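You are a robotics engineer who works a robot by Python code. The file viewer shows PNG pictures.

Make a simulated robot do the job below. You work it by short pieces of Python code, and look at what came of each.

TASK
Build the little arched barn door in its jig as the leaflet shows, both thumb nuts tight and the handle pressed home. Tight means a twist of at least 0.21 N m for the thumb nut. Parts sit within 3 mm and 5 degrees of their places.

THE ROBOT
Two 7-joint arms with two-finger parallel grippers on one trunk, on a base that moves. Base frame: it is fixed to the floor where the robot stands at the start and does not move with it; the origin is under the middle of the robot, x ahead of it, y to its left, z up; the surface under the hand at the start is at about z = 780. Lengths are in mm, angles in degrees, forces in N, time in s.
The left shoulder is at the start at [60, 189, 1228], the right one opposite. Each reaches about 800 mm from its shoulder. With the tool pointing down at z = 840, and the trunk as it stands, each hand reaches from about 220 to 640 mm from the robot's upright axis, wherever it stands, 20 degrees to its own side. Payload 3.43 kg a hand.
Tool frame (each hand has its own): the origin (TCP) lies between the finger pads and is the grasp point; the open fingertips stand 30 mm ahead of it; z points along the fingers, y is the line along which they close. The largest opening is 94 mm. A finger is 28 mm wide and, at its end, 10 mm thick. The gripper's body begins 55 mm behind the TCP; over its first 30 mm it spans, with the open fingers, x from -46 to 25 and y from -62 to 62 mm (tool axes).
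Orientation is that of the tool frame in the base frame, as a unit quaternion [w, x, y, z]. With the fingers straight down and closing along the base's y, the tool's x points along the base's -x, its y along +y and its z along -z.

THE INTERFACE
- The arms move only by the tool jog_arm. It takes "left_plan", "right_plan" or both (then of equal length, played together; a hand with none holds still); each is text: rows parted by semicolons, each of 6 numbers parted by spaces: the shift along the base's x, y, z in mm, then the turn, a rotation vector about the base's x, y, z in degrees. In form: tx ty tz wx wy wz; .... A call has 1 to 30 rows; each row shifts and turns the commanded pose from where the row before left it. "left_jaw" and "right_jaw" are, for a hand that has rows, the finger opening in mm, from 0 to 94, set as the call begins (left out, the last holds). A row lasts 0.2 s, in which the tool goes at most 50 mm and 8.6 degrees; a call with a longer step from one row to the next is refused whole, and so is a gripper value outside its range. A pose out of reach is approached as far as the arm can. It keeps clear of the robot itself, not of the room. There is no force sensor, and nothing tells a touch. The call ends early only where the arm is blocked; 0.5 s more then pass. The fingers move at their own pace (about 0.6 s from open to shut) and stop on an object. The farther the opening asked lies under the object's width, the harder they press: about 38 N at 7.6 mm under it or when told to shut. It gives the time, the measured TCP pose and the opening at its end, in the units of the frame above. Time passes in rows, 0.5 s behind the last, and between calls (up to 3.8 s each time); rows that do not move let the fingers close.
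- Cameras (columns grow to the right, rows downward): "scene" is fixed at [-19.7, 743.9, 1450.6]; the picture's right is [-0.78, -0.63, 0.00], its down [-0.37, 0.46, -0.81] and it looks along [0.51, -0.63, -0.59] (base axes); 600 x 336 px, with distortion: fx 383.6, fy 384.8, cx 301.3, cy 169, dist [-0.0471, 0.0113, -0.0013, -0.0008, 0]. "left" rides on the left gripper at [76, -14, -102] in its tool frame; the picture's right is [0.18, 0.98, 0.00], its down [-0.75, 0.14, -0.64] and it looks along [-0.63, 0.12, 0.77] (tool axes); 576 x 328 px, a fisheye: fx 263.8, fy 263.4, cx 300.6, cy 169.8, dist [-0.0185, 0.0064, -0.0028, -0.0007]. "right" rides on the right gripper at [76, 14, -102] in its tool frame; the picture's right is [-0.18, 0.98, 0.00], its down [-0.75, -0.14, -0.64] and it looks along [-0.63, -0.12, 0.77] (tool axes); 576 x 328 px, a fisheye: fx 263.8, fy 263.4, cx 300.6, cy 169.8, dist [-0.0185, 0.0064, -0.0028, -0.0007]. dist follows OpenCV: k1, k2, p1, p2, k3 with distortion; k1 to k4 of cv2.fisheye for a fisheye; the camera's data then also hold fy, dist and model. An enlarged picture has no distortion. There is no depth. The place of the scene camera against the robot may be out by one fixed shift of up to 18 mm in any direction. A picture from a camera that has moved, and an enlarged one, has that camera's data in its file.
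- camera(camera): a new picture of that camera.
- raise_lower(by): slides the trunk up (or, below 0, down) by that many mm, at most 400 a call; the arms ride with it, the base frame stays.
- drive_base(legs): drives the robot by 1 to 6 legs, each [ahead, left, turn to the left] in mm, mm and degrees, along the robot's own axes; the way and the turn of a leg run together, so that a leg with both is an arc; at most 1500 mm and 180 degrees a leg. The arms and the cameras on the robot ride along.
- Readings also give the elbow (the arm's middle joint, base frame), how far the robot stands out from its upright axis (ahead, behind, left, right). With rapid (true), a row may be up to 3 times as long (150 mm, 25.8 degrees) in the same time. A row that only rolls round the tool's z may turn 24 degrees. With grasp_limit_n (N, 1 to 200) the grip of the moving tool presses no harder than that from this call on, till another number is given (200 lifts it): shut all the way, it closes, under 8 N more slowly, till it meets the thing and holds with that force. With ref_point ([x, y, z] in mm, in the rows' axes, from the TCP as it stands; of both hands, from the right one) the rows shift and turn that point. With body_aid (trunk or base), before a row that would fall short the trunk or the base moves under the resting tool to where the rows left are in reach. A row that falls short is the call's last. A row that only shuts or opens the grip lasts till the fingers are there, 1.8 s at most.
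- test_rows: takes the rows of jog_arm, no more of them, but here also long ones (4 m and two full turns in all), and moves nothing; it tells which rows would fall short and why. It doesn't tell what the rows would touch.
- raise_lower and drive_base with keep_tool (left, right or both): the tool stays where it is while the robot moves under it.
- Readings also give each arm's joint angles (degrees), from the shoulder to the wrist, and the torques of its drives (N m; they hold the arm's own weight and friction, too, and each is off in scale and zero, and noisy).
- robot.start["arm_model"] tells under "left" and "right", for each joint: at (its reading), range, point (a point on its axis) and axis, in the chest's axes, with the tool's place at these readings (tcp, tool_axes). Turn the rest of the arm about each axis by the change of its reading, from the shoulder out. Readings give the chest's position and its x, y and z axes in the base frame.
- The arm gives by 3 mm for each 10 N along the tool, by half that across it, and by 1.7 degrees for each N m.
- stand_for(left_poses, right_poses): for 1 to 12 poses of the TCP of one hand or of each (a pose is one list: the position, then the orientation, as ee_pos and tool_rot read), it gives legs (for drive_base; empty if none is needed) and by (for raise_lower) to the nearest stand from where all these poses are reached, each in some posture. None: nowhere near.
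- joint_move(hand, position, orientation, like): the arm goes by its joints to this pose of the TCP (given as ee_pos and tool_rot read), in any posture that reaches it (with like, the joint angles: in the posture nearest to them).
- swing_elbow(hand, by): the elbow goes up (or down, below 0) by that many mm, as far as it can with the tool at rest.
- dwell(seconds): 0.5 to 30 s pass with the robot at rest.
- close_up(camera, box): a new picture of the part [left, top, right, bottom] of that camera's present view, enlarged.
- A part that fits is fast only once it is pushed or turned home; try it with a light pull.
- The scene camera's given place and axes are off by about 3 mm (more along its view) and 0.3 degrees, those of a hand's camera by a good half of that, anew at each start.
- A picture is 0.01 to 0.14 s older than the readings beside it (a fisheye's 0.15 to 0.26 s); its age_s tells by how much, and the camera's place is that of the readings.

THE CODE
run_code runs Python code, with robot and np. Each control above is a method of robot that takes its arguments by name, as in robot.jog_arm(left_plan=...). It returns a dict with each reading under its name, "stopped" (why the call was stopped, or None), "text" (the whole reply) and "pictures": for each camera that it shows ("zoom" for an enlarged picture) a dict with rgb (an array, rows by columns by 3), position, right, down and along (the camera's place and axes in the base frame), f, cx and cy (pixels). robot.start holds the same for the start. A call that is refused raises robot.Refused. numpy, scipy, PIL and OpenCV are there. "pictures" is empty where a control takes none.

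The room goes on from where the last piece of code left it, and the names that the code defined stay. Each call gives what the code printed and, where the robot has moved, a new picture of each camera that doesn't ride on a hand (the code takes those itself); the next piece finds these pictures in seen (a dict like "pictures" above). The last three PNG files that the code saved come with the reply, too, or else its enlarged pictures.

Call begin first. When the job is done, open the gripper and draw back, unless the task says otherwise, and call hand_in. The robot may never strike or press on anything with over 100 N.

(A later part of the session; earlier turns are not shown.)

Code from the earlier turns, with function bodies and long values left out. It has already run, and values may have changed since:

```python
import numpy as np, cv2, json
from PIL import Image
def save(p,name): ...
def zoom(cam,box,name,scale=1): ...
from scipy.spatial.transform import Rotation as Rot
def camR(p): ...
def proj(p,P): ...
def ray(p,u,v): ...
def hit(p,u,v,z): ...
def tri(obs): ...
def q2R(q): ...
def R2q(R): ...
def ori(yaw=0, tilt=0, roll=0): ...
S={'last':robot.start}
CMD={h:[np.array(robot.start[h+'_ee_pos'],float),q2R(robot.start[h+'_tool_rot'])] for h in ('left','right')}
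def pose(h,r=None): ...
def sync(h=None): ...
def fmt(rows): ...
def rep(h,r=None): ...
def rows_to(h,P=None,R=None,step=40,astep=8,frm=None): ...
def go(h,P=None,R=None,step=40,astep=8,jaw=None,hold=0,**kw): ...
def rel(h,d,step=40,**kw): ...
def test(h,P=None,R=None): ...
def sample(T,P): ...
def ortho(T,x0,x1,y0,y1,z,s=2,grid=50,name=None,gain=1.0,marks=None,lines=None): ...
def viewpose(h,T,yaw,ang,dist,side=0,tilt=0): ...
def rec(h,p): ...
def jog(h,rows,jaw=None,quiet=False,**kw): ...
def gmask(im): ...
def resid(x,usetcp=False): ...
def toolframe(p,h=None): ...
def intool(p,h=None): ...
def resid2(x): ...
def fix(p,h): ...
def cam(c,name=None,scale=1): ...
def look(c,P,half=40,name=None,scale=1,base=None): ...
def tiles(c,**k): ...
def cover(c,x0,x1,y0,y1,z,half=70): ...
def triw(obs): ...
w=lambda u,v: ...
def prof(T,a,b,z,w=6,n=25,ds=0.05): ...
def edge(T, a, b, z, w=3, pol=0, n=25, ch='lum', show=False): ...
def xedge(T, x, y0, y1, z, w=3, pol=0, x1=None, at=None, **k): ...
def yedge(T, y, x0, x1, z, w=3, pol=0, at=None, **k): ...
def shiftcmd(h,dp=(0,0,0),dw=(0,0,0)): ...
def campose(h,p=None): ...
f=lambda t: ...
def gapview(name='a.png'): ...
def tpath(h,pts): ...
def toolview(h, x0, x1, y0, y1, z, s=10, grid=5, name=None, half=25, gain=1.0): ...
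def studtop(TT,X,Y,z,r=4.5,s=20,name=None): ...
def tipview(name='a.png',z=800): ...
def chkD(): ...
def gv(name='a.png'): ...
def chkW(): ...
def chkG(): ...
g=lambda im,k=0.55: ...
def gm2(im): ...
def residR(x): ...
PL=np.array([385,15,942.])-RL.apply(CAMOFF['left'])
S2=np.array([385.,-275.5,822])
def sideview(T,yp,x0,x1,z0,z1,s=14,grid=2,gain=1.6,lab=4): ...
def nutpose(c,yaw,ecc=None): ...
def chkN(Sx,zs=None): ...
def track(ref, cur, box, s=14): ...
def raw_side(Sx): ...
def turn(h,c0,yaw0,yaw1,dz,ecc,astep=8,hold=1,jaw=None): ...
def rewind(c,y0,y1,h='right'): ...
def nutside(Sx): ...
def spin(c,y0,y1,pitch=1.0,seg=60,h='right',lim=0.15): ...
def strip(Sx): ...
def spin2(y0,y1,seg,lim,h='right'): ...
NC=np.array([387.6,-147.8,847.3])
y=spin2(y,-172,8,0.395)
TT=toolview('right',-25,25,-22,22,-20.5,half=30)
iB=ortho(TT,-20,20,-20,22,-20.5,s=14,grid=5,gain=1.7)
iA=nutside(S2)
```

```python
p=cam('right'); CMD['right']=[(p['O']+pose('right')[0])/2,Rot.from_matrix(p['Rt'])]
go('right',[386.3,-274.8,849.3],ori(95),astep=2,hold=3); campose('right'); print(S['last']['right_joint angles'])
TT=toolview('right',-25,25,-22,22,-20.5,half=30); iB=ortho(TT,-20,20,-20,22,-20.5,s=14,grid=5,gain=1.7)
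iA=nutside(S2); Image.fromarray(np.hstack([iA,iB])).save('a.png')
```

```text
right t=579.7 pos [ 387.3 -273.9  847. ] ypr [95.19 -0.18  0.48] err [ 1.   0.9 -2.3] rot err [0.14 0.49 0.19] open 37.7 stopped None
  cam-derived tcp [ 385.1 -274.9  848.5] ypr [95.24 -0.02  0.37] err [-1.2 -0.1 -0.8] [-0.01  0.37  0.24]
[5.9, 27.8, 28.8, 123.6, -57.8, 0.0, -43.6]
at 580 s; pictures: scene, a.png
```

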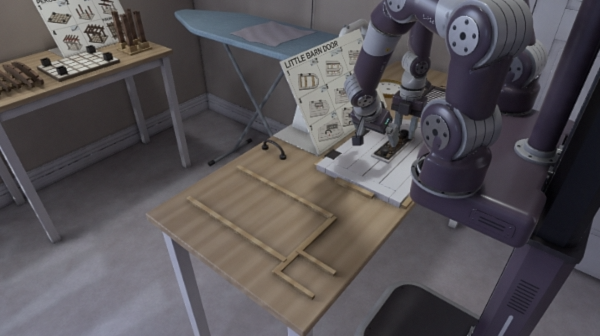

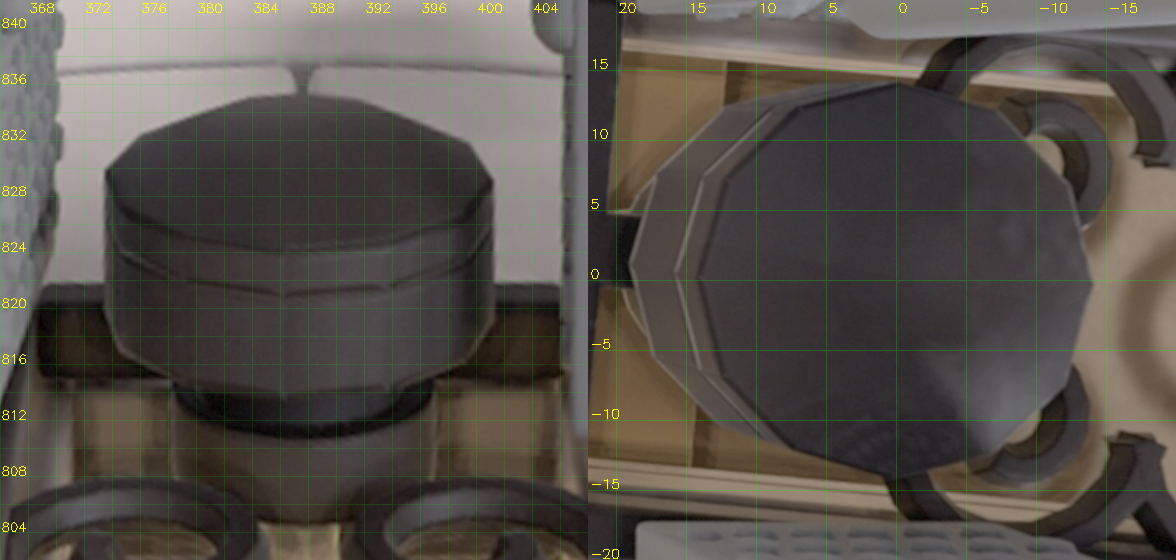

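```python
jog('right',[[0]*6]*5,jaw=0); y=95
ims=[strip(S2)]
for i in range(3):
    y=spin2(y,y-4,4,1); ims.append(strip(S2))
jog('right',[[0]*6]*3,jaw=38); print(S['last']['right_joint torques'])
Image.fromarray(np.hstack([np.vstack(ims[:2]),np.vstack(ims[2:])])).save('a.png')
rel('right',[0,0,25],step=8,hold=1)
```

```text
right t=581.1 pos [ 387.1 -273.8  847.3] ypr [95.19 -0.18  0.48] err [ 0.8  1.  -2. ] rot err [0.14 0.49 0.19] open 26.6 stopped None
yaw 91 err [ 0.8  1.1 -2. ] lag 0.62 t5 0.27 t7 0.29 open 26.6
yaw 87 err [ 0.9  1.2 -2. ] lag 0.73 t5 0.40 t7 0.36 open 26.6
yaw 83 err [ 1.2  0.2 -2.9] lag 0.68 t5 0.44 t7 0.43 open 26.7
right t=583.9 pos [ 387.6 -274.3  846.8] ypr [83.19  0.17  0.15] err [ 1.3  0.5 -2.5] rot err [-0.15  0.17  0.19] open 37.9 stopped None
[-0.3, -9.29, -6.21, -1.21, -0.01, -0.01, -0.02]
right t=585.3 pos [ 387.3 -274.5  873. ] ypr [83.19  0.33  0.14] err [ 1.   0.3 -1.3] rot err [-0.31  0.18  0.19] open 37.9 stopped None
at 585 s; pictures: scene, a.png
```

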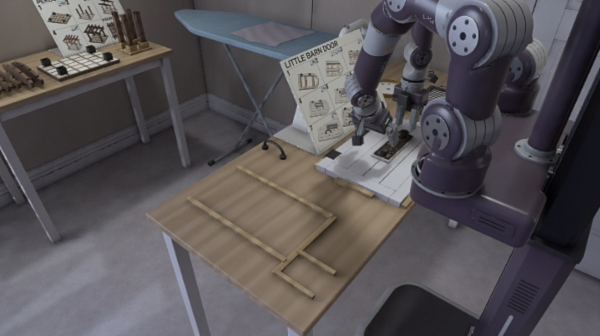

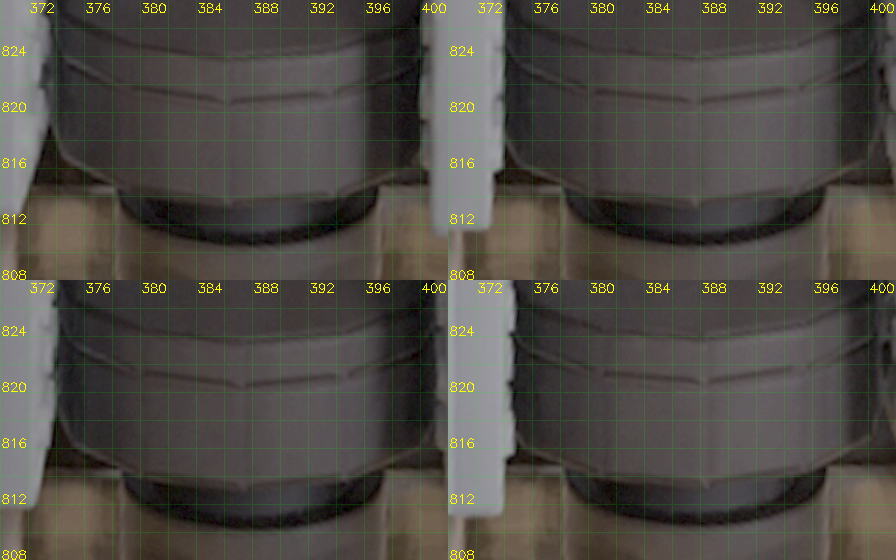

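```python
go('right',[370,-400,930],ori(40),jaw=94); go('right',[350,-480,960],ori(0))
go('left',[430,60,930],ori(-90)); go('left',[600,120,890],ori(-90),jaw=94)
tpath('left',[([655,75,875],None),([650,50,880],ori(0)),([668,36,875],None),([668,36,835],None)])
go('left',[655,75,875],hold=3); campose('left')
HA=look('left',[668,36,800],62,'a.png',1.7); print(HA['position'])
sb=cam('scene'); HS=look('scene',[666,32,800],62,'b.png',2,base=sb)
```

```text
right t=587.8 pos [ 370.9 -399.   926.3] ypr [40.24  0.06  0.51] err [ 0.9  1.  -3.7] rot err [0.35 0.37 0.24] open 94.1 stopped None
right t=589.6 pos [ 350.3 -482.6  954.4] ypr [0.23 0.23 0.46] err [ 0.3 -2.6 -5.6] rot err [0.46 0.23 0.23] open 94.1 stopped None
left t=591.1 pos [429.3  59.  928.4] ypr [-90.    -0.32  -0.16] err [-0.7 -1.  -1.6] rot err [-0.32  0.16 -0.  ] open 93.5 stopped None
left t=592.7 pos [598.9 116.3 890.3] ypr [-89.84  -0.08  -0.08] err [-1.1 -3.7  0.3] rot err [-0.08  0.08  0.16] open 93.5 stopped None
13 every row is in reach
left t=594.0 pos [654.4  74.1 874.5] ypr [-90.     0.     0.16] err [-0.6 -0.9 -0.5] rot err [ 0.   -0.16 -0.  ] open 93.5 stopped None
  cam-derived tcp [654.3  73.2 874.4] ypr [-89.91   0.05   0.12] err [-0.7 -1.8 -0.6] [ 0.05 -0.12  0.09]
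[639.39892356 148.92470027 974.01549744]
at 594 s; pictures: scene, a.png, b.png
```

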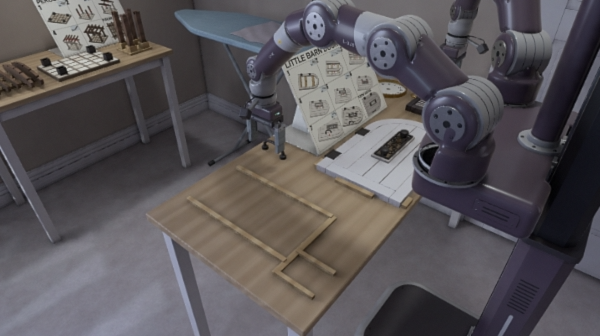

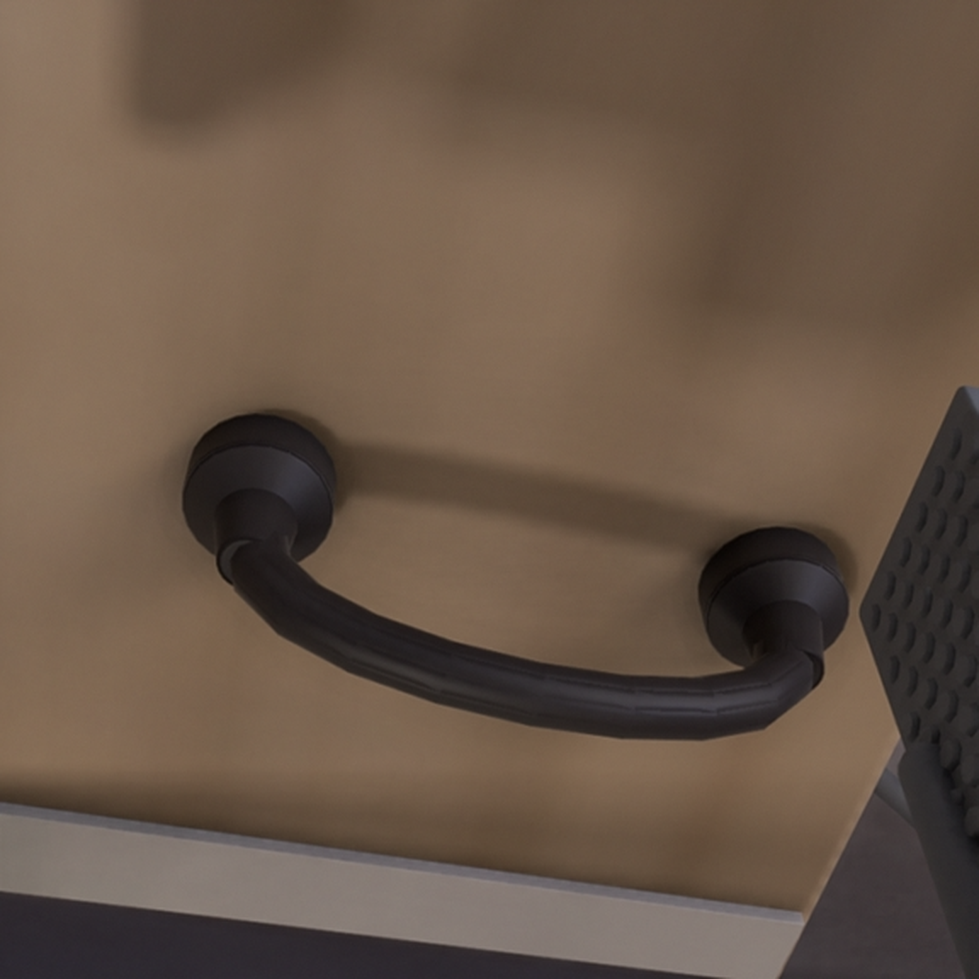

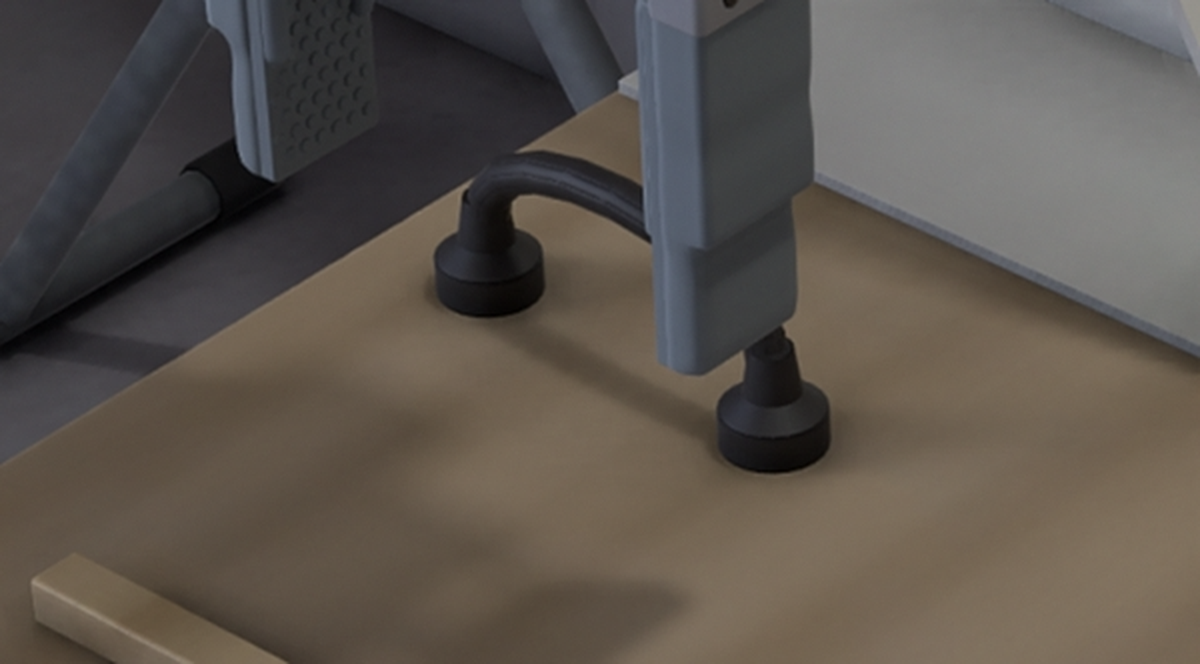

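```python
i1=ortho(HA,610,730,5,65,780,s=8,grid=10,gain=1.6)
go('left',[650,50,880],ori(0),jaw=30); go('left',[668,36,868],hold=3); campose('left')
HB=cover('left',615,725,20,55,795,40); print(HB[0]['position'])
i2=ortho(HB,610,730,5,65,780,s=8,grid=10,gain=1.6)
Image.fromarray(np.hstack([i1,i2])).save('a.png')
Image.fromarray(sideview(HA,34,610,730,770,835,s=10,grid=5,lab=10)).save('b.png')
```

```text
left t=596.9 pos [651.3  48.  879. ] ypr [0.12 0.23 0.46] err [ 1.3 -2.  -1. ] rot err [0.46 0.23 0.11] open 29.3 stopped None
left t=597.7 pos [666.5  32.9 866.7] ypr [0.   0.23 0.46] err [-1.5 -3.1 -1.3] rot err [ 0.46  0.23 -0.  ] open 29.3 stopped None
  cam-derived tcp [665.5  32.3 867.1] ypr [-0.07  0.02  0.47] err [-2.5 -3.7 -0.9] [ 0.47  0.02 -0.07]
[589.67492779  17.0129701  966.61197331]
at 598 s; pictures: scene, a.png, b.png
```

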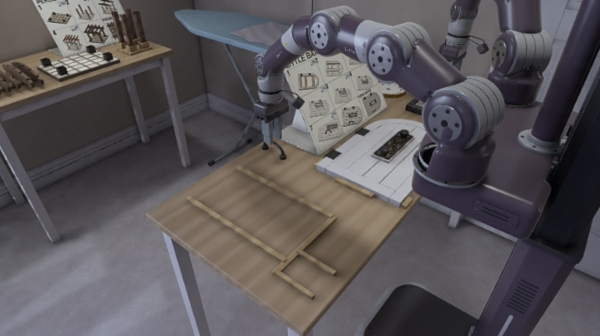

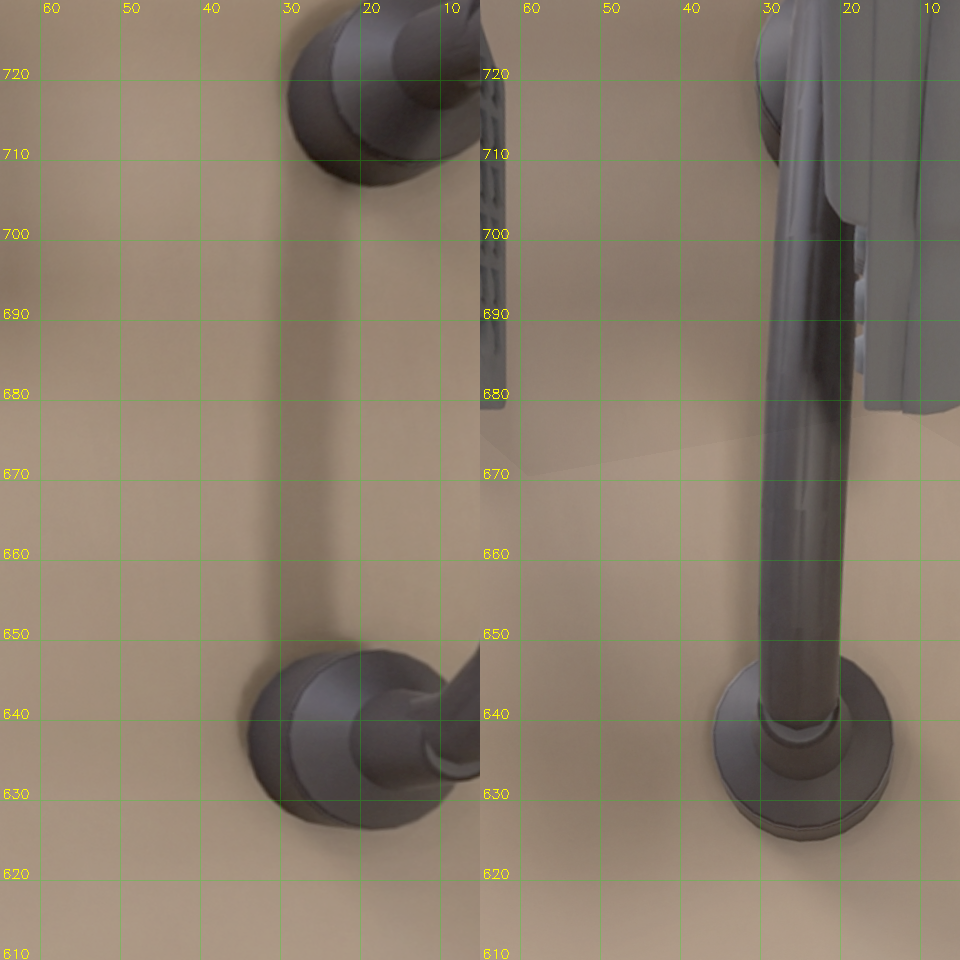

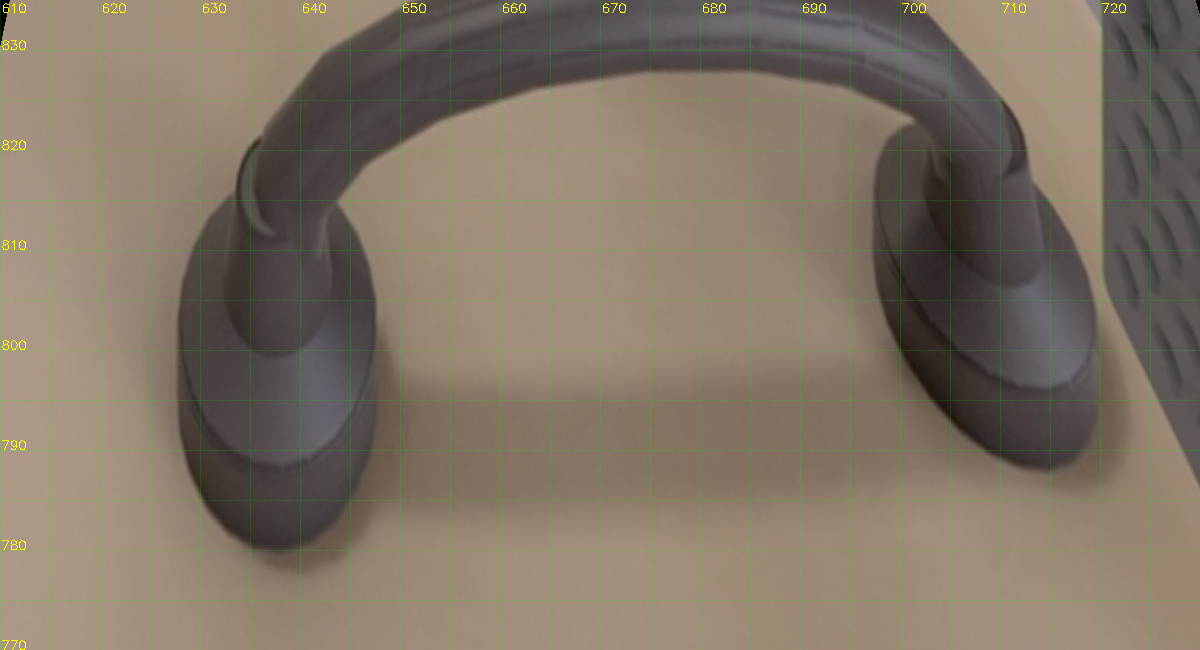

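```python
shiftcmd('left',(-1.5,-3.0,-1.0),(0.35,0.1,0))
RH=ori(-3.6,0,-10); Bc=np.array([677,21.3,817.6]); PH=Bc-RH.apply([0,0,22]); print(PH)
tpath('left',[(PH-RH.apply([0,0,25]),RH),(PH,None),(PH+[0,0,20],None),([600,100,865],None)])
go('left',PH-RH.apply([0,0,25]),RH,hold=3); campose('left')
TT=toolview('left',-25,25,-30,60,-47,s=10,grid=5,name='a.png',half=30,gain=1.5)
```

```text
[677.2398761   25.1127215  839.26577057]
7 every row is in reach
left t=598.8 pos [679.9  29.9 863.8] ypr [-3.58  0.15 -9.99] err [ 2.4  0.5 -0.1] rot err [0.02 0.15 0.02] open 29.3 stopped None
  cam-derived tcp [679.5  30.1 863.1] ypr [ -3.71   0.18 -10.03] err [ 1.9  0.7 -0.8] [-0.01  0.18 -0.11]
at 599 s; pictures: scene, a.png
```

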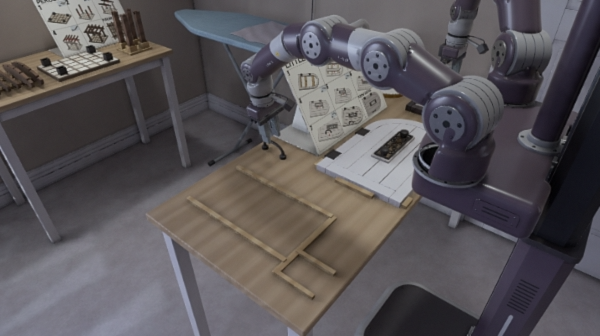

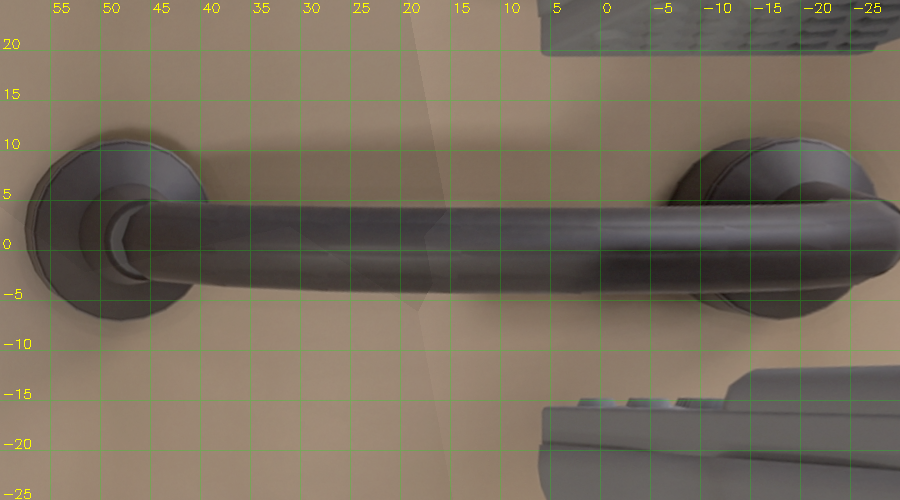

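```python
go('left',PH+[-1.5,0,0.5],step=6,hold=2); campose('left')
jog('left',[[0]*6]*5,jaw=0); zg_=(cam('left')['O'][2]+pose('left')[0][2])/2; print(zg_)
rel('left',[0,0,28],step=6,hold=1)
go('left',[600,110,872],step=20)
RH2=Rot.from_euler('z',-86.4,degrees=True)*RH
go('left',[500,235,870],RH2,step=20,hold=1); campose('left')
sb=cam('scene'); look('scene',[497,235,820],62,'b.png',2,base=sb);
```

```text
left t=600.3 pos [677.7  26.2 839.8] ypr [ -3.45   0.04 -10.1 ] err [2.  1.1 0. ] rot err [-0.1   0.05  0.15] open 29.3 stopped None
  cam-derived tcp [677.4  26.1 840.5] ypr [-3.58  0.12 -9.95] err [1.7 1.  0.7] [0.06 0.11 0.02]
left t=601.7 pos [678.1  26.  839.8] ypr [-3.69  0.14 -9.99] err [2.4 0.9 0. ] rot err [ 0.02  0.14 -0.09] open 8.4 stopped None
840.1314825969598
left t=603.1 pos [678.3  27.  869.7] ypr [-3.58  0.15 -9.99] err [2.6 1.9 1.9] rot err [0.02 0.15 0.02] open 8.4 stopped None
left t=604.8 pos [599.4 113.1 873.4] ypr [ -3.44  -0.07 -10.1 ] err [-0.6  3.1  1.4] rot err [-0.1  -0.07  0.16] open 8.4 stopped None
left t=607.5 pos [500.3 236.9 870.8] ypr [-90.08  -0.01 -10.22] err [0.3 1.9 0.8] rot err [-0.01  0.22 -0.08] open 8.4 stopped None
  cam-derived tcp [499.7 236.8 869.7] ypr [-90.02  -0.26 -10.14] err [-0.3  1.8 -0.3] [-0.26  0.14 -0.02]
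at 607 s; pictures: scene, b.png
```

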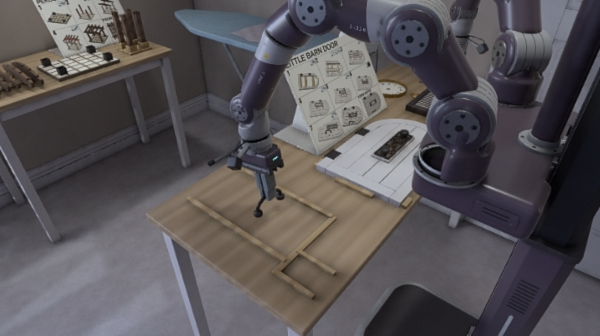

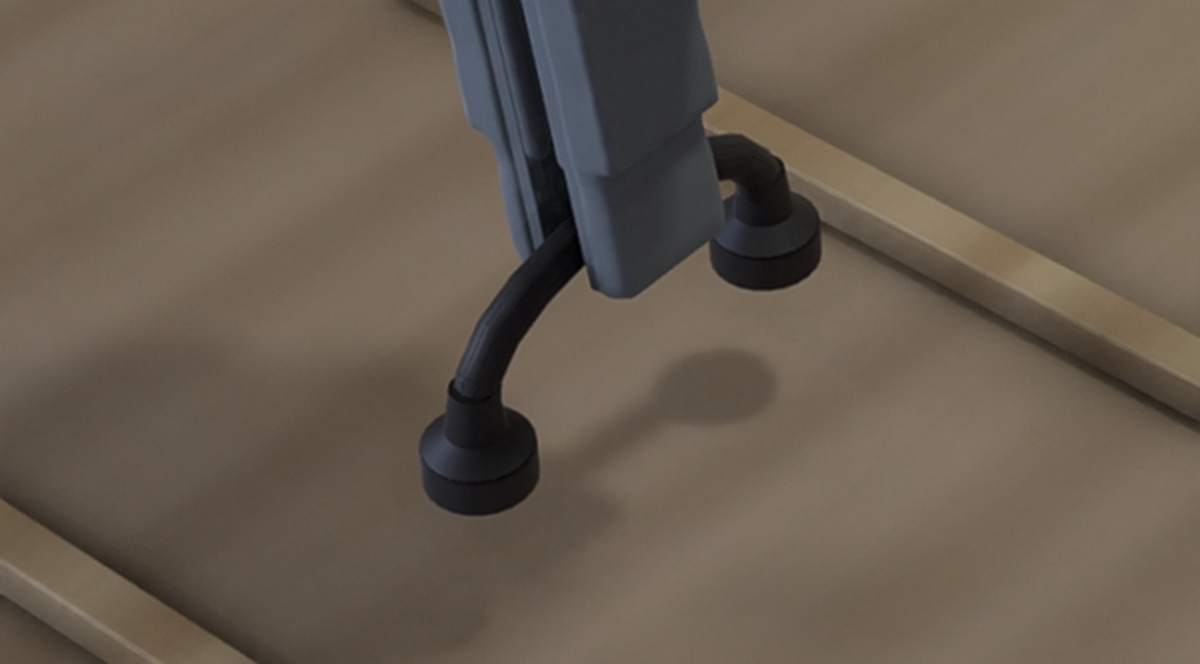

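```python
TT=toolview('left',-25,25,-60,60,-52,s=10,grid=5,name='a.png',half=30,gain=1.5)
```

```text
at 607 s; pictures: a.png
```

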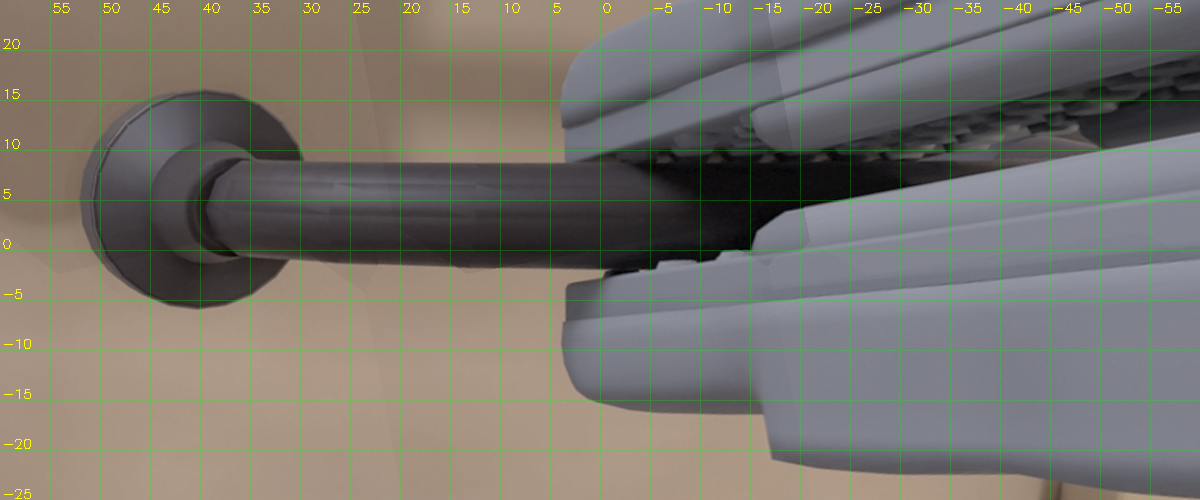

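```python
go('left',[500,235,839.5],step=5,hold=2); campose('left')
jog('left',[[0]*6]*3,jaw=30)
go('left',CMD['left'][0]-RH2.apply([0,0,25]),step=8)
go('left',[496,235,862],ori(-90),hold=3); campose('left')
T=cover('left',475,520,180,295,788,35)
ortho(T,470,525,170,300,788,s=9,grid=5,name='a.png',gain=1.5);
```

```text
left t=609.3 pos [501.7 235.5 839.1] ypr [-90.     0.   -10.07] err [ 1.7  0.5 -0.4] rot err [0.   0.07 0.  ] open 8.4 stopped None
  cam-derived tcp [500.3 237.3 841.2] ypr [-89.92  -0.02 -10.09] err [0.3 2.3 1.7] [-0.02  0.09  0.08]
left t=610.3 pos [502.6 236.2 839.5] ypr [-90.01   0.08 -10.15] err [ 2.6  1.2 -0. ] rot err [ 0.08  0.15 -0.01] open 30.3 stopped None
left t=611.5 pos [508.  236.3 865.2] ypr [-90.01   0.08 -10.15] err [3.7 1.3 1.1] rot err [ 0.08  0.15 -0.01] open 30.3 stopped None
left t=613.2 pos [498.2 236.1 861.3] ypr [-90.    -0.24  -0.41] err [ 2.2  1.1 -0.7] rot err [-0.24  0.41 -0.  ] open 30.3 stopped None
  cam-derived tcp [496.6 236.6 861.3] ypr [-90.05  -0.23  -0.34] err [ 0.6  1.6 -0.7] [-0.23  0.34 -0.05]
at 613 s; pictures: scene, a.png
```

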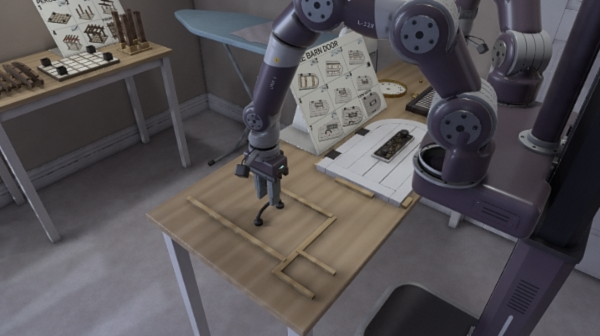

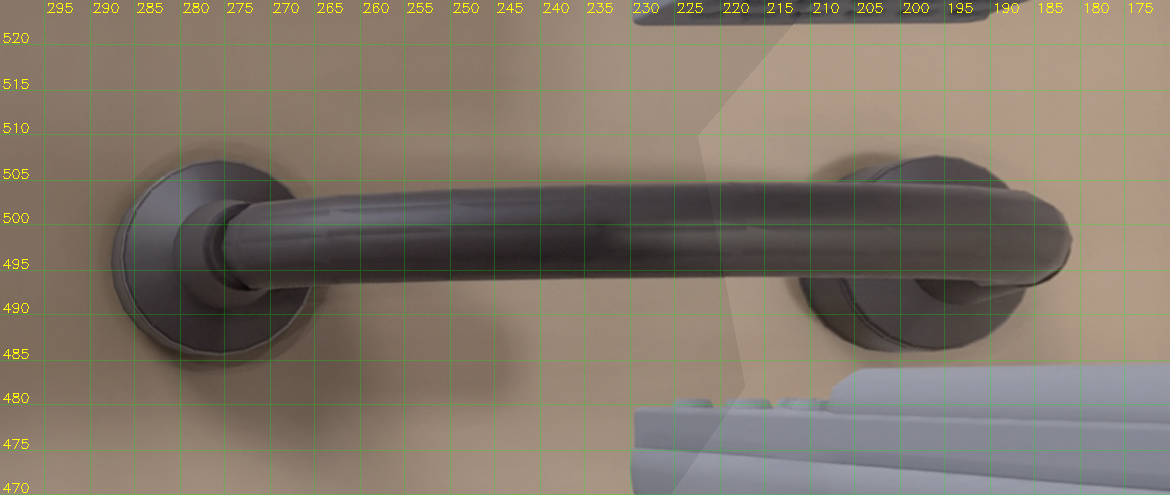

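```python
go('left',[495.3,234.7,840],ori(-89.7,-0.3,0)*Rot.identity() if False else Rot.from_rotvec([0.2,-0.3,0],degrees=True)*ori(-89.7),step=6,hold=3); campose('left')
TT0=toolview('left',-20,20,-55,60,-52,s=10,grid=5,half=30); i1=ortho(TT0,-20,20,-55,60,-52,s=10,grid=5,gain=1.5)
jog('left',[[0]*6]*5,jaw=0); p=campose('left'); zg_=(p['O'][2]+pose('left')[0][2])/2
rel('left',[0,0,50],step=8,hold=2)
TT0=toolview('left',-20,20,-55,60,-52,s=10,grid=5,half=30); i2=ortho(TT0,-20,20,-55,60,-52,s=10,grid=5,gain=1.5)
Image.fromarray(np.vstack([i1,i2])).save('a.png'); print(zg_)
r=robot.drive_base(legs=[[-90,-40,0]]); S['last']=r; print(r['robot x, y, heading'],r['stopped']); sync()
jog('left',[[0]*6]); p=campose('left'); CMD['left']=[(p['O']+pose('left')[0])/2,Rot.from_matrix(p['Rt'])]
tpath('left',[([266,0,890],ori(-90)),([266,-167,890],None),([266,-167,850],None)])
```

```text
left t=614.7 pos [496.7 236.5 840.8] ypr [-89.51   0.08  -0.24] err [1.4 1.8 0.8] rot err [-0.12  0.54  0.19] open 30.3 stopped None
  cam-derived tcp [496.2 237.4 840. ] ypr [-89.6    0.18  -0.11] err [0.9 2.7 0. ] [-0.02  0.41  0.1 ]
left t=616.1 pos [497. 237. 841.] ypr [-89.51   0.08  -0.24] err [1.7 2.3 1. ] rot err [-0.12  0.54  0.19] open 8.4 stopped None
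  cam-derived tcp [496.5 237.9 840.2] ypr [-89.61   0.17  -0.2 ] err [1.2 3.2 0.2] [-0.04  0.5   0.09]
left t=618.0 pos [497.  235.5 890.3] ypr [-89.51   0.16  -0.16] err [1.7 0.8 0.3] rot err [-0.04  0.46  0.19] open 8.4 stopped None
840.616422371601
[-24.6, -96.0, -0.5] None
left t=620.1 pos [403.7 195.9 889.2] ypr [-89.51   0.16  -0.16] err [-0.2  0.1 -0.4] rot err [ 0.16 -0.16 -0.  ] open 8.4 stopped None
  cam-derived tcp [402.5 196.4 890.4] ypr [-89.54   0.18  -0.04] err [-1.4  0.6  0.8] [ 0.19 -0.28 -0.02]
12 every row is in reach
at 620 s; pictures: scene, a.png
```

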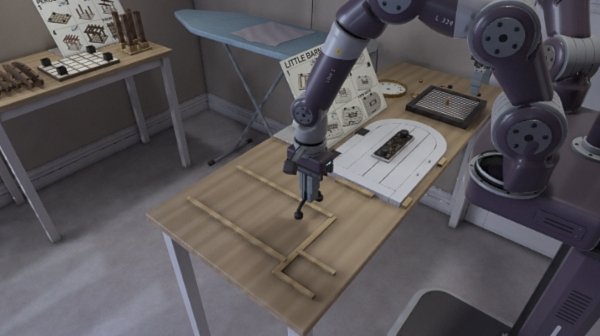

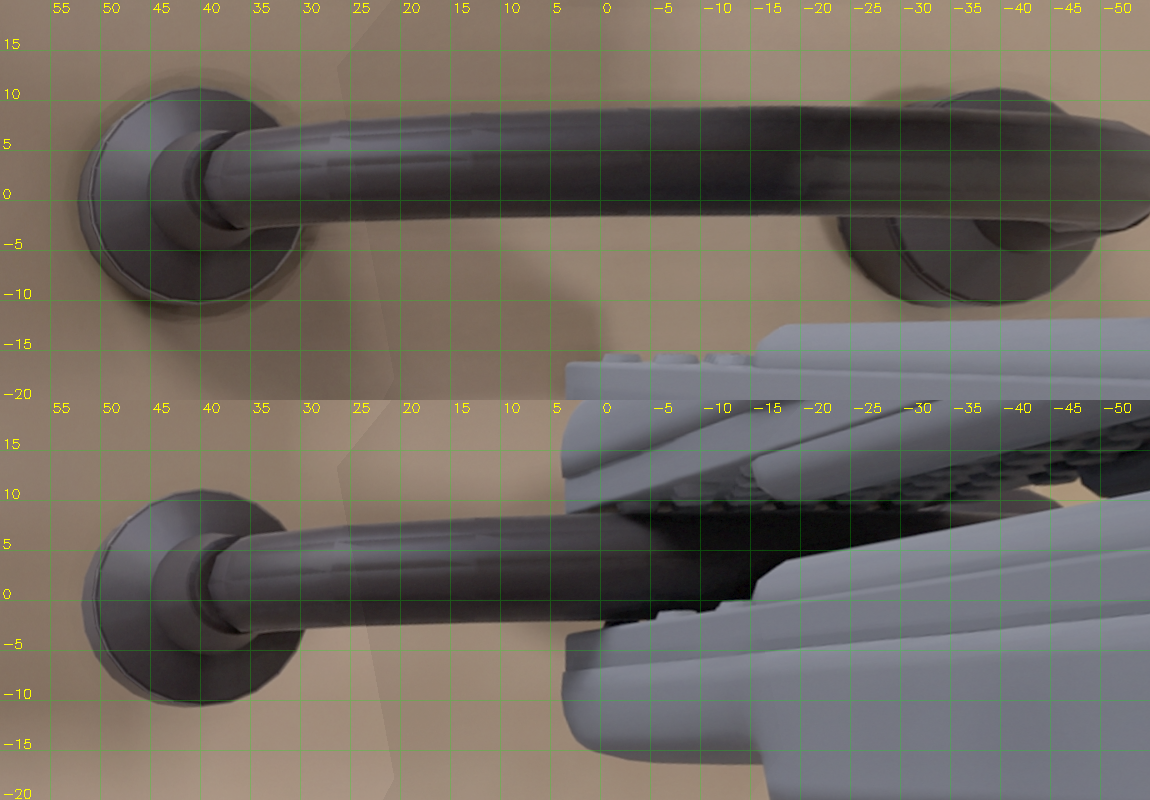

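```python
go('left',[266,0,892],ori(-90),step=25); go('left',[266,-192,892],step=25); go('left',[266,-192,874],step=6,hold=3); p=campose('left')
T=cover('left',245,375,-150,-110,803,32)
ortho(T,235,385,-175,-105,806.5,s=7,grid=5,name='a.png',gain=1.2)
def marks(T):
    a=xedge(T,251.5,-120,-175,799.7,3,1,at=-127); b=yedge(T,-122.5,360,368,807.7,3,0)
    print('stile outer',f(a),'window end',f(b)); return a,b
T+=cover('left',245,290,-185,-150,800,32)
m1=marks(T)
ortho(T,256,276,-137,-117,806.7,s=35,grid=1,name='b.png');
```

```text
left t=622.7 pos [267.   -1.  890.2] ypr [-89.92  -0.16  -0.32] err [ 1.  -1.  -1.8] rot err [-0.16  0.32  0.08] open 8.4 stopped None
left t=624.8 pos [ 265.8 -192.2  890. ] ypr [-89.92  -0.24  -0.24] err [-0.2 -0.2 -2. ] rot err [-0.24  0.24  0.08] open 8.4 stopped None
left t=626.1 pos [ 266.5 -191.9  873.4] ypr [-90.    -0.24  -0.24] err [ 0.5  0.1 -0.6] rot err [-0.24  0.24 -0.  ] open 8.4 stopped None
  cam-derived tcp [ 266.8 -191.3  874.4] ypr [-89.94  -0.12  -0.23] err [0.8 0.7 0.4] [-0.12  0.23  0.06]
stile outer (251.56, 0.14, 0.02) window end (-121.87, -0.54, 0.02)
at 626 s; pictures: scene, a.png, b.png
```

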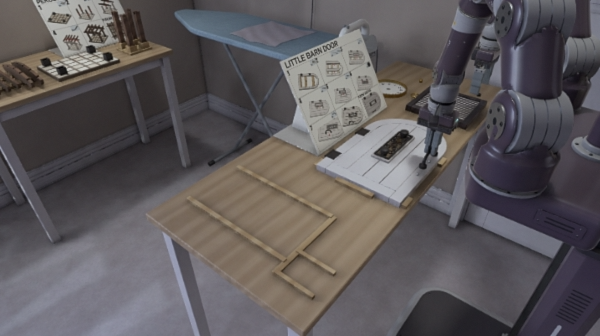

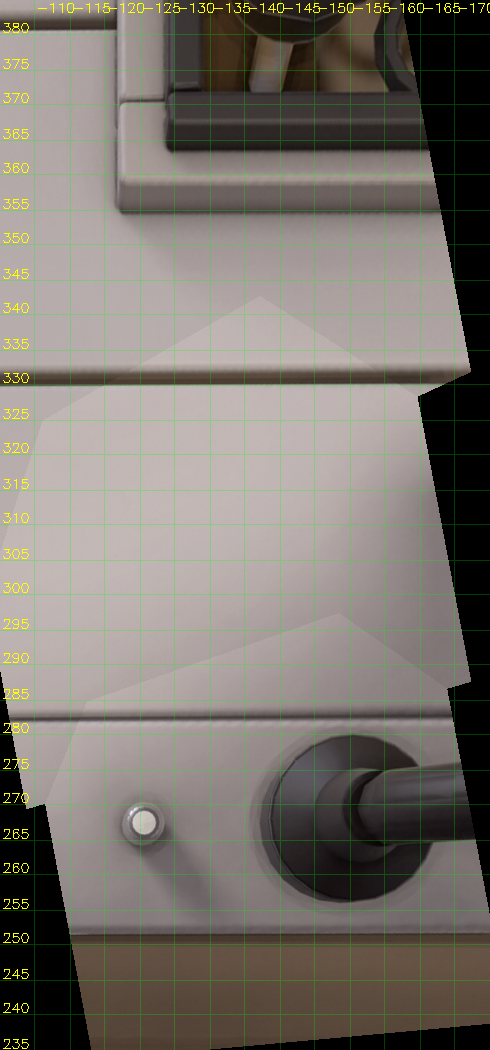

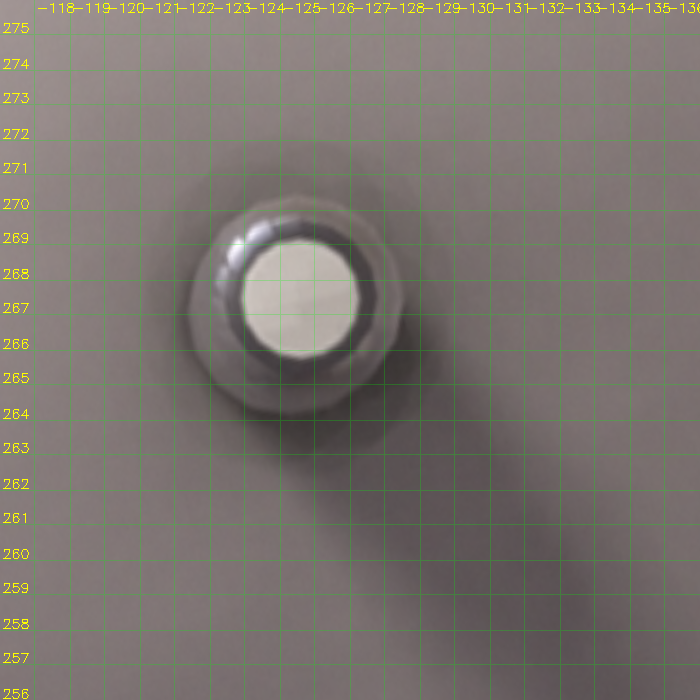

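```python
go('left',[266.7,-166,870],Rot.from_rotvec([0.15,-0.2,0],degrees=True)*ori(-90),step=8,hold=3)
def chkH():
    p=campose('left')
    T=cover('left',245,375,-150,-110,803,32)+cover('left',245,290,-185,-150,800,32)
    a,b=marks(T); pin=np.array([a[0]+15.9,b[0]-3.68]); foot=p['O']+p['Rt']@np.array([39.8,0.15,60.6])
    print('pin',np.round(pin,2),'foot',np.round(foot,2),'pin-foot',np.round(pin-foot[:2],2))
    sb=cam('scene'); look('scene',[267,-165,812],50,'b.png',2,base=sb)
    TT0=toolview('left',-20,20,20,60,-52,half=30); ortho(TT0,-20,20,0,60,-52,s=10,grid=5,gain=1.5,name='a.png')
chkH()
```

```text
left t=627.8 pos [ 267.5 -167.5  869.2] ypr [-89.84   0.08   0.08] err [ 0.8 -1.5 -0.8] rot err [-0.07  0.12  0.16] open 8.4 stopped None
  cam-derived tcp [ 266.2 -167.9  869.9] ypr [-89.97   0.1    0.21] err [-0.5 -1.9 -0.1] [-0.05 -0.01  0.03]
stile outer (251.01, 0.09, 0.02) window end (-122.11, -15.35, 0.05)
pin [ 266.91 -125.79] foot [ 266.56 -128.01  809.39] pin-foot [0.35 2.22]
at 628 s; pictures: scene, b.png, a.png
```

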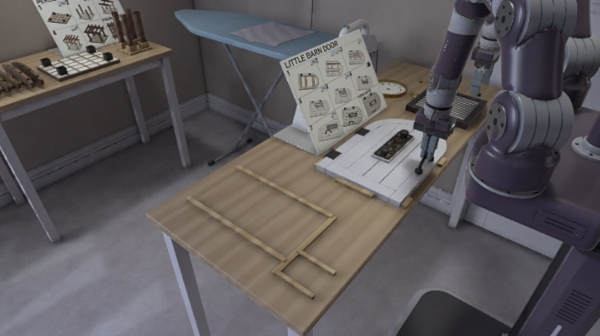

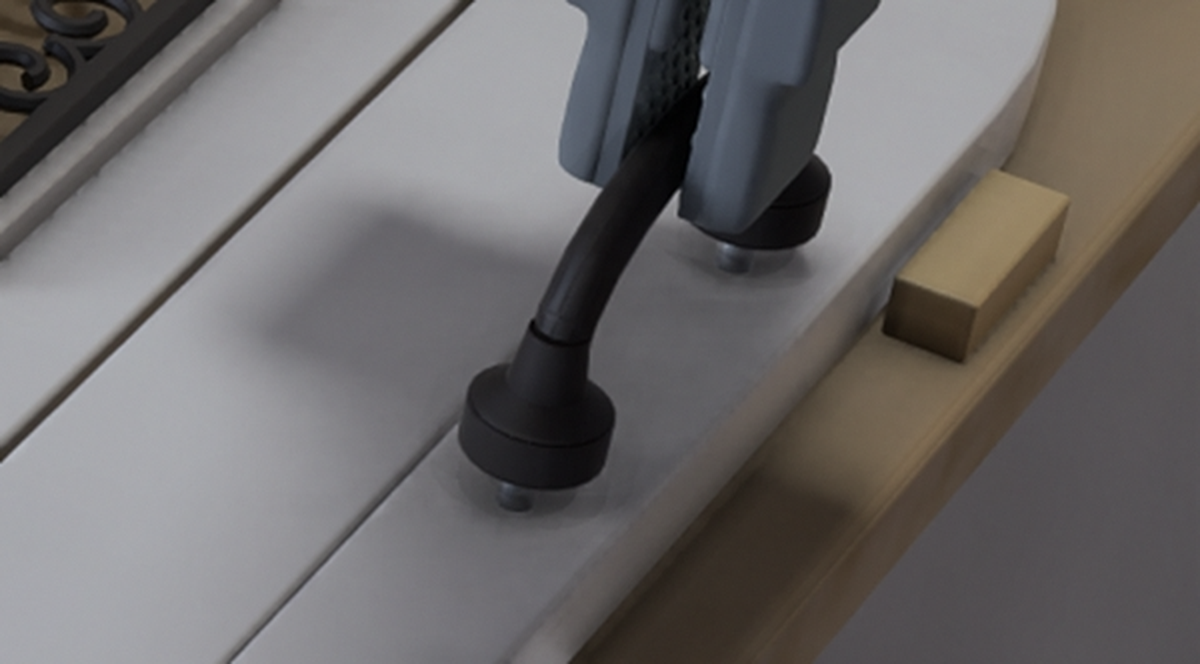

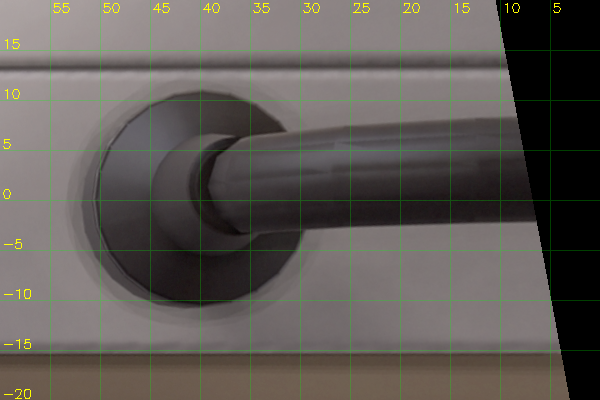

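```python
import inspect
print(CMD['left'])
print(pose('left'))
```

```text
[array([ 266.7, -166. ,  870. ]), Rotation.from_matrix(array([[-0.00000457,  0.99999391,  0.00349065],
                            [ 0.99999657, -0.00000457,  0.00261799],
                            [ 0.00261799,  0.00349065, -0.99999048]]))]
(array([ 267.5, -167.5,  869.2]), Rotation.from_matrix(array([[-0.00282985,  0.999995  ,  0.00141242],
                            [ 0.999995  ,  0.00282785,  0.00141642],
                            [ 0.00141242,  0.00141642, -0.999998  ]])))
at 628 s; pictures: none, as the robot has not moved
```

```python
rel('left',[0.3,2.0,0],step=5,hold=3)
chkH()
```

```text
left t=629.2 pos [ 267.4 -163.1  869.2] ypr [-89.84   0.08   0.08] err [ 0.4  0.9 -0.8] rot err [-0.07  0.12  0.16] open 8.4 stopped None
  cam-derived tcp [ 266.2 -164.8  870.8] ypr [-90.     0.09   0.14] err [-0.8 -0.8  0.8] [-0.06  0.06  0.  ]
Traceback (most recent call last):
  File "code114", line 2, in <module>
    chkH()
    ~~~~^^
  File "code112", line 5, in chkH
    a,b=marks(T); pin=np.array([a[0]+15.9,b[0]-3.68]); foot=p['O']+p['Rt']@np.array([39.8,0.15,60.6])
        ~~~~~^^^
  File "code111", line 6, in marks
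    print('stile outer',f(a),'window end',f(b)); return a,b
                        ~^^^
TypeError: jog() missing 1 required positional argument: 'rows'
at 629 s; pictures: scene, 1579_zoom.png, 1580_zoom.png, 1582_zoom.png
```

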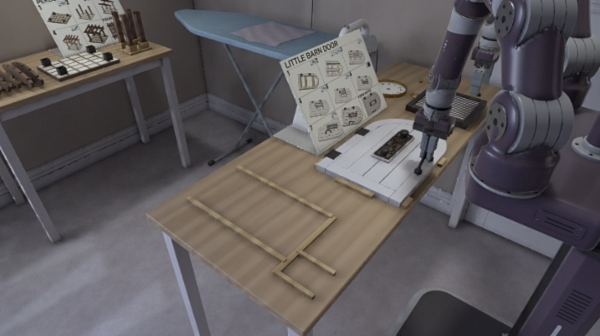

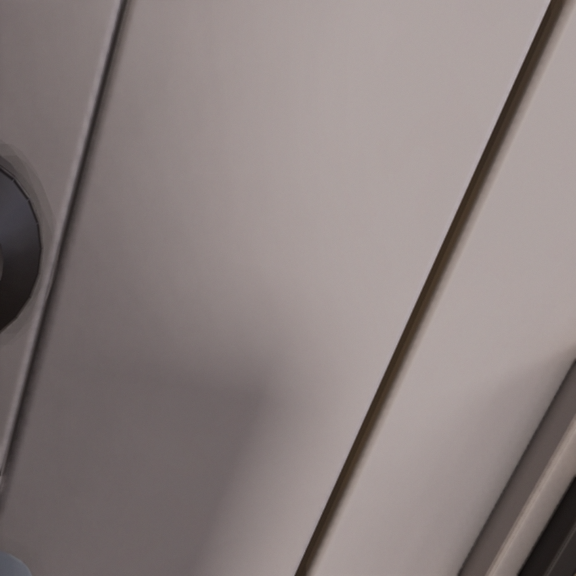

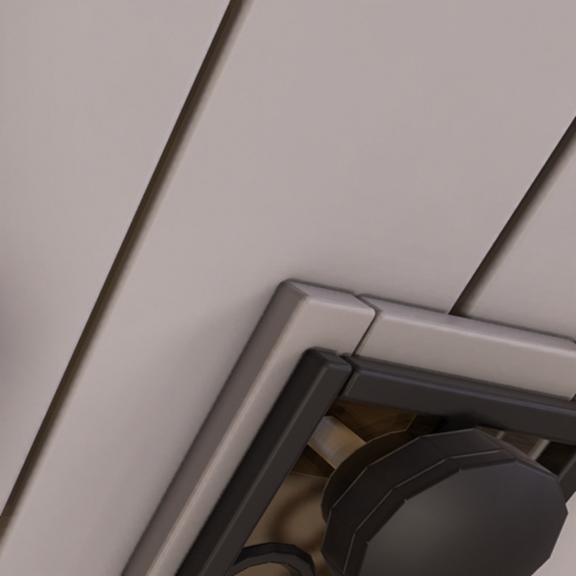

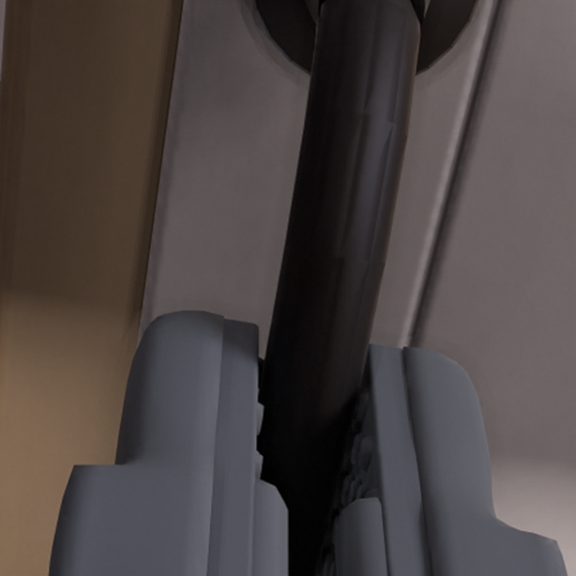

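```python
f=lambda a: np.round(np.array(a,dtype=float),2) if not isinstance(a,tuple) else [np.round(x,2) for x in a[:3]]
chkH()
```

```text
  cam-derived tcp [ 266.2 -164.8  870.8] ypr [-90.     0.09   0.14] err [-0.8 -0.8  0.8] [-0.06  0.06  0.  ]
stile outer [np.float64(250.35), np.float64(0.09), np.float64(0.02)] window end [np.float64(-121.93), np.float64(-16.91), np.float64(0.05)]
pin [ 266.25 -125.61] foot [ 266.45 -124.94  810.28] pin-foot [-0.2  -0.67]
at 629 s; pictures: b.png, a.png
```

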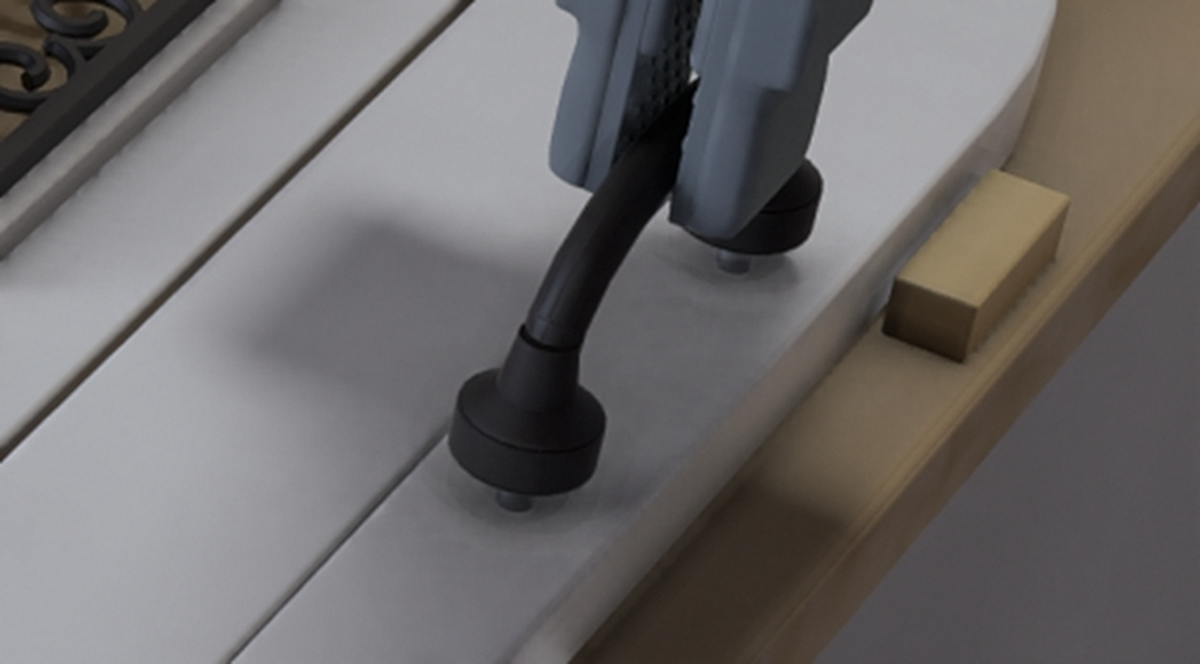

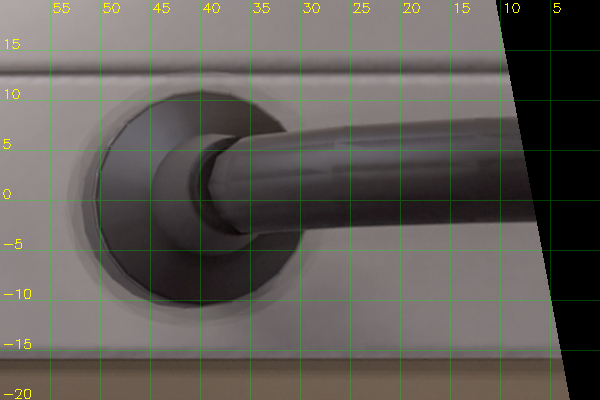

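```python
def tq(): 
    r=S['last']; k=[x for x in r if 'torq' in x and 'left' in x]; return np.round(np.array(r[k[0]]),2) if k else None
print(tq())
rel('left',[0,-0.5,-3],step=1.5,hold=2); print(tq())
chkH()
```

```text
[  1.14 -11.64  -8.06   0.01  -0.07   0.3   -0.21]
left t=630.3 pos [ 268.2 -164.4  868. ] ypr [-89.84   0.08   0.08] err [1.2 0.1 1. ] rot err [-0.07  0.12  0.16] open 8.4 stopped None
[  1.04 -11.21  -7.51  -0.15  -0.06   0.24  -0.11]
  cam-derived tcp [ 266.7 -164.3  868.2] ypr [-89.9    0.14   0.2 ] err [-0.3  0.2  1.2] [-0.01 -0.    0.1 ]
stile outer [np.float64(250.88), np.float64(0.22), np.float64(0.02)] window end [np.float64(-121.64), np.float64(-16.3), np.float64(0.04)]
pin [ 266.78 -125.32] foot [ 266.99 -124.38  807.66] pin-foot [-0.21 -0.94]
at 630 s; pictures: scene, b.png, a.png
```

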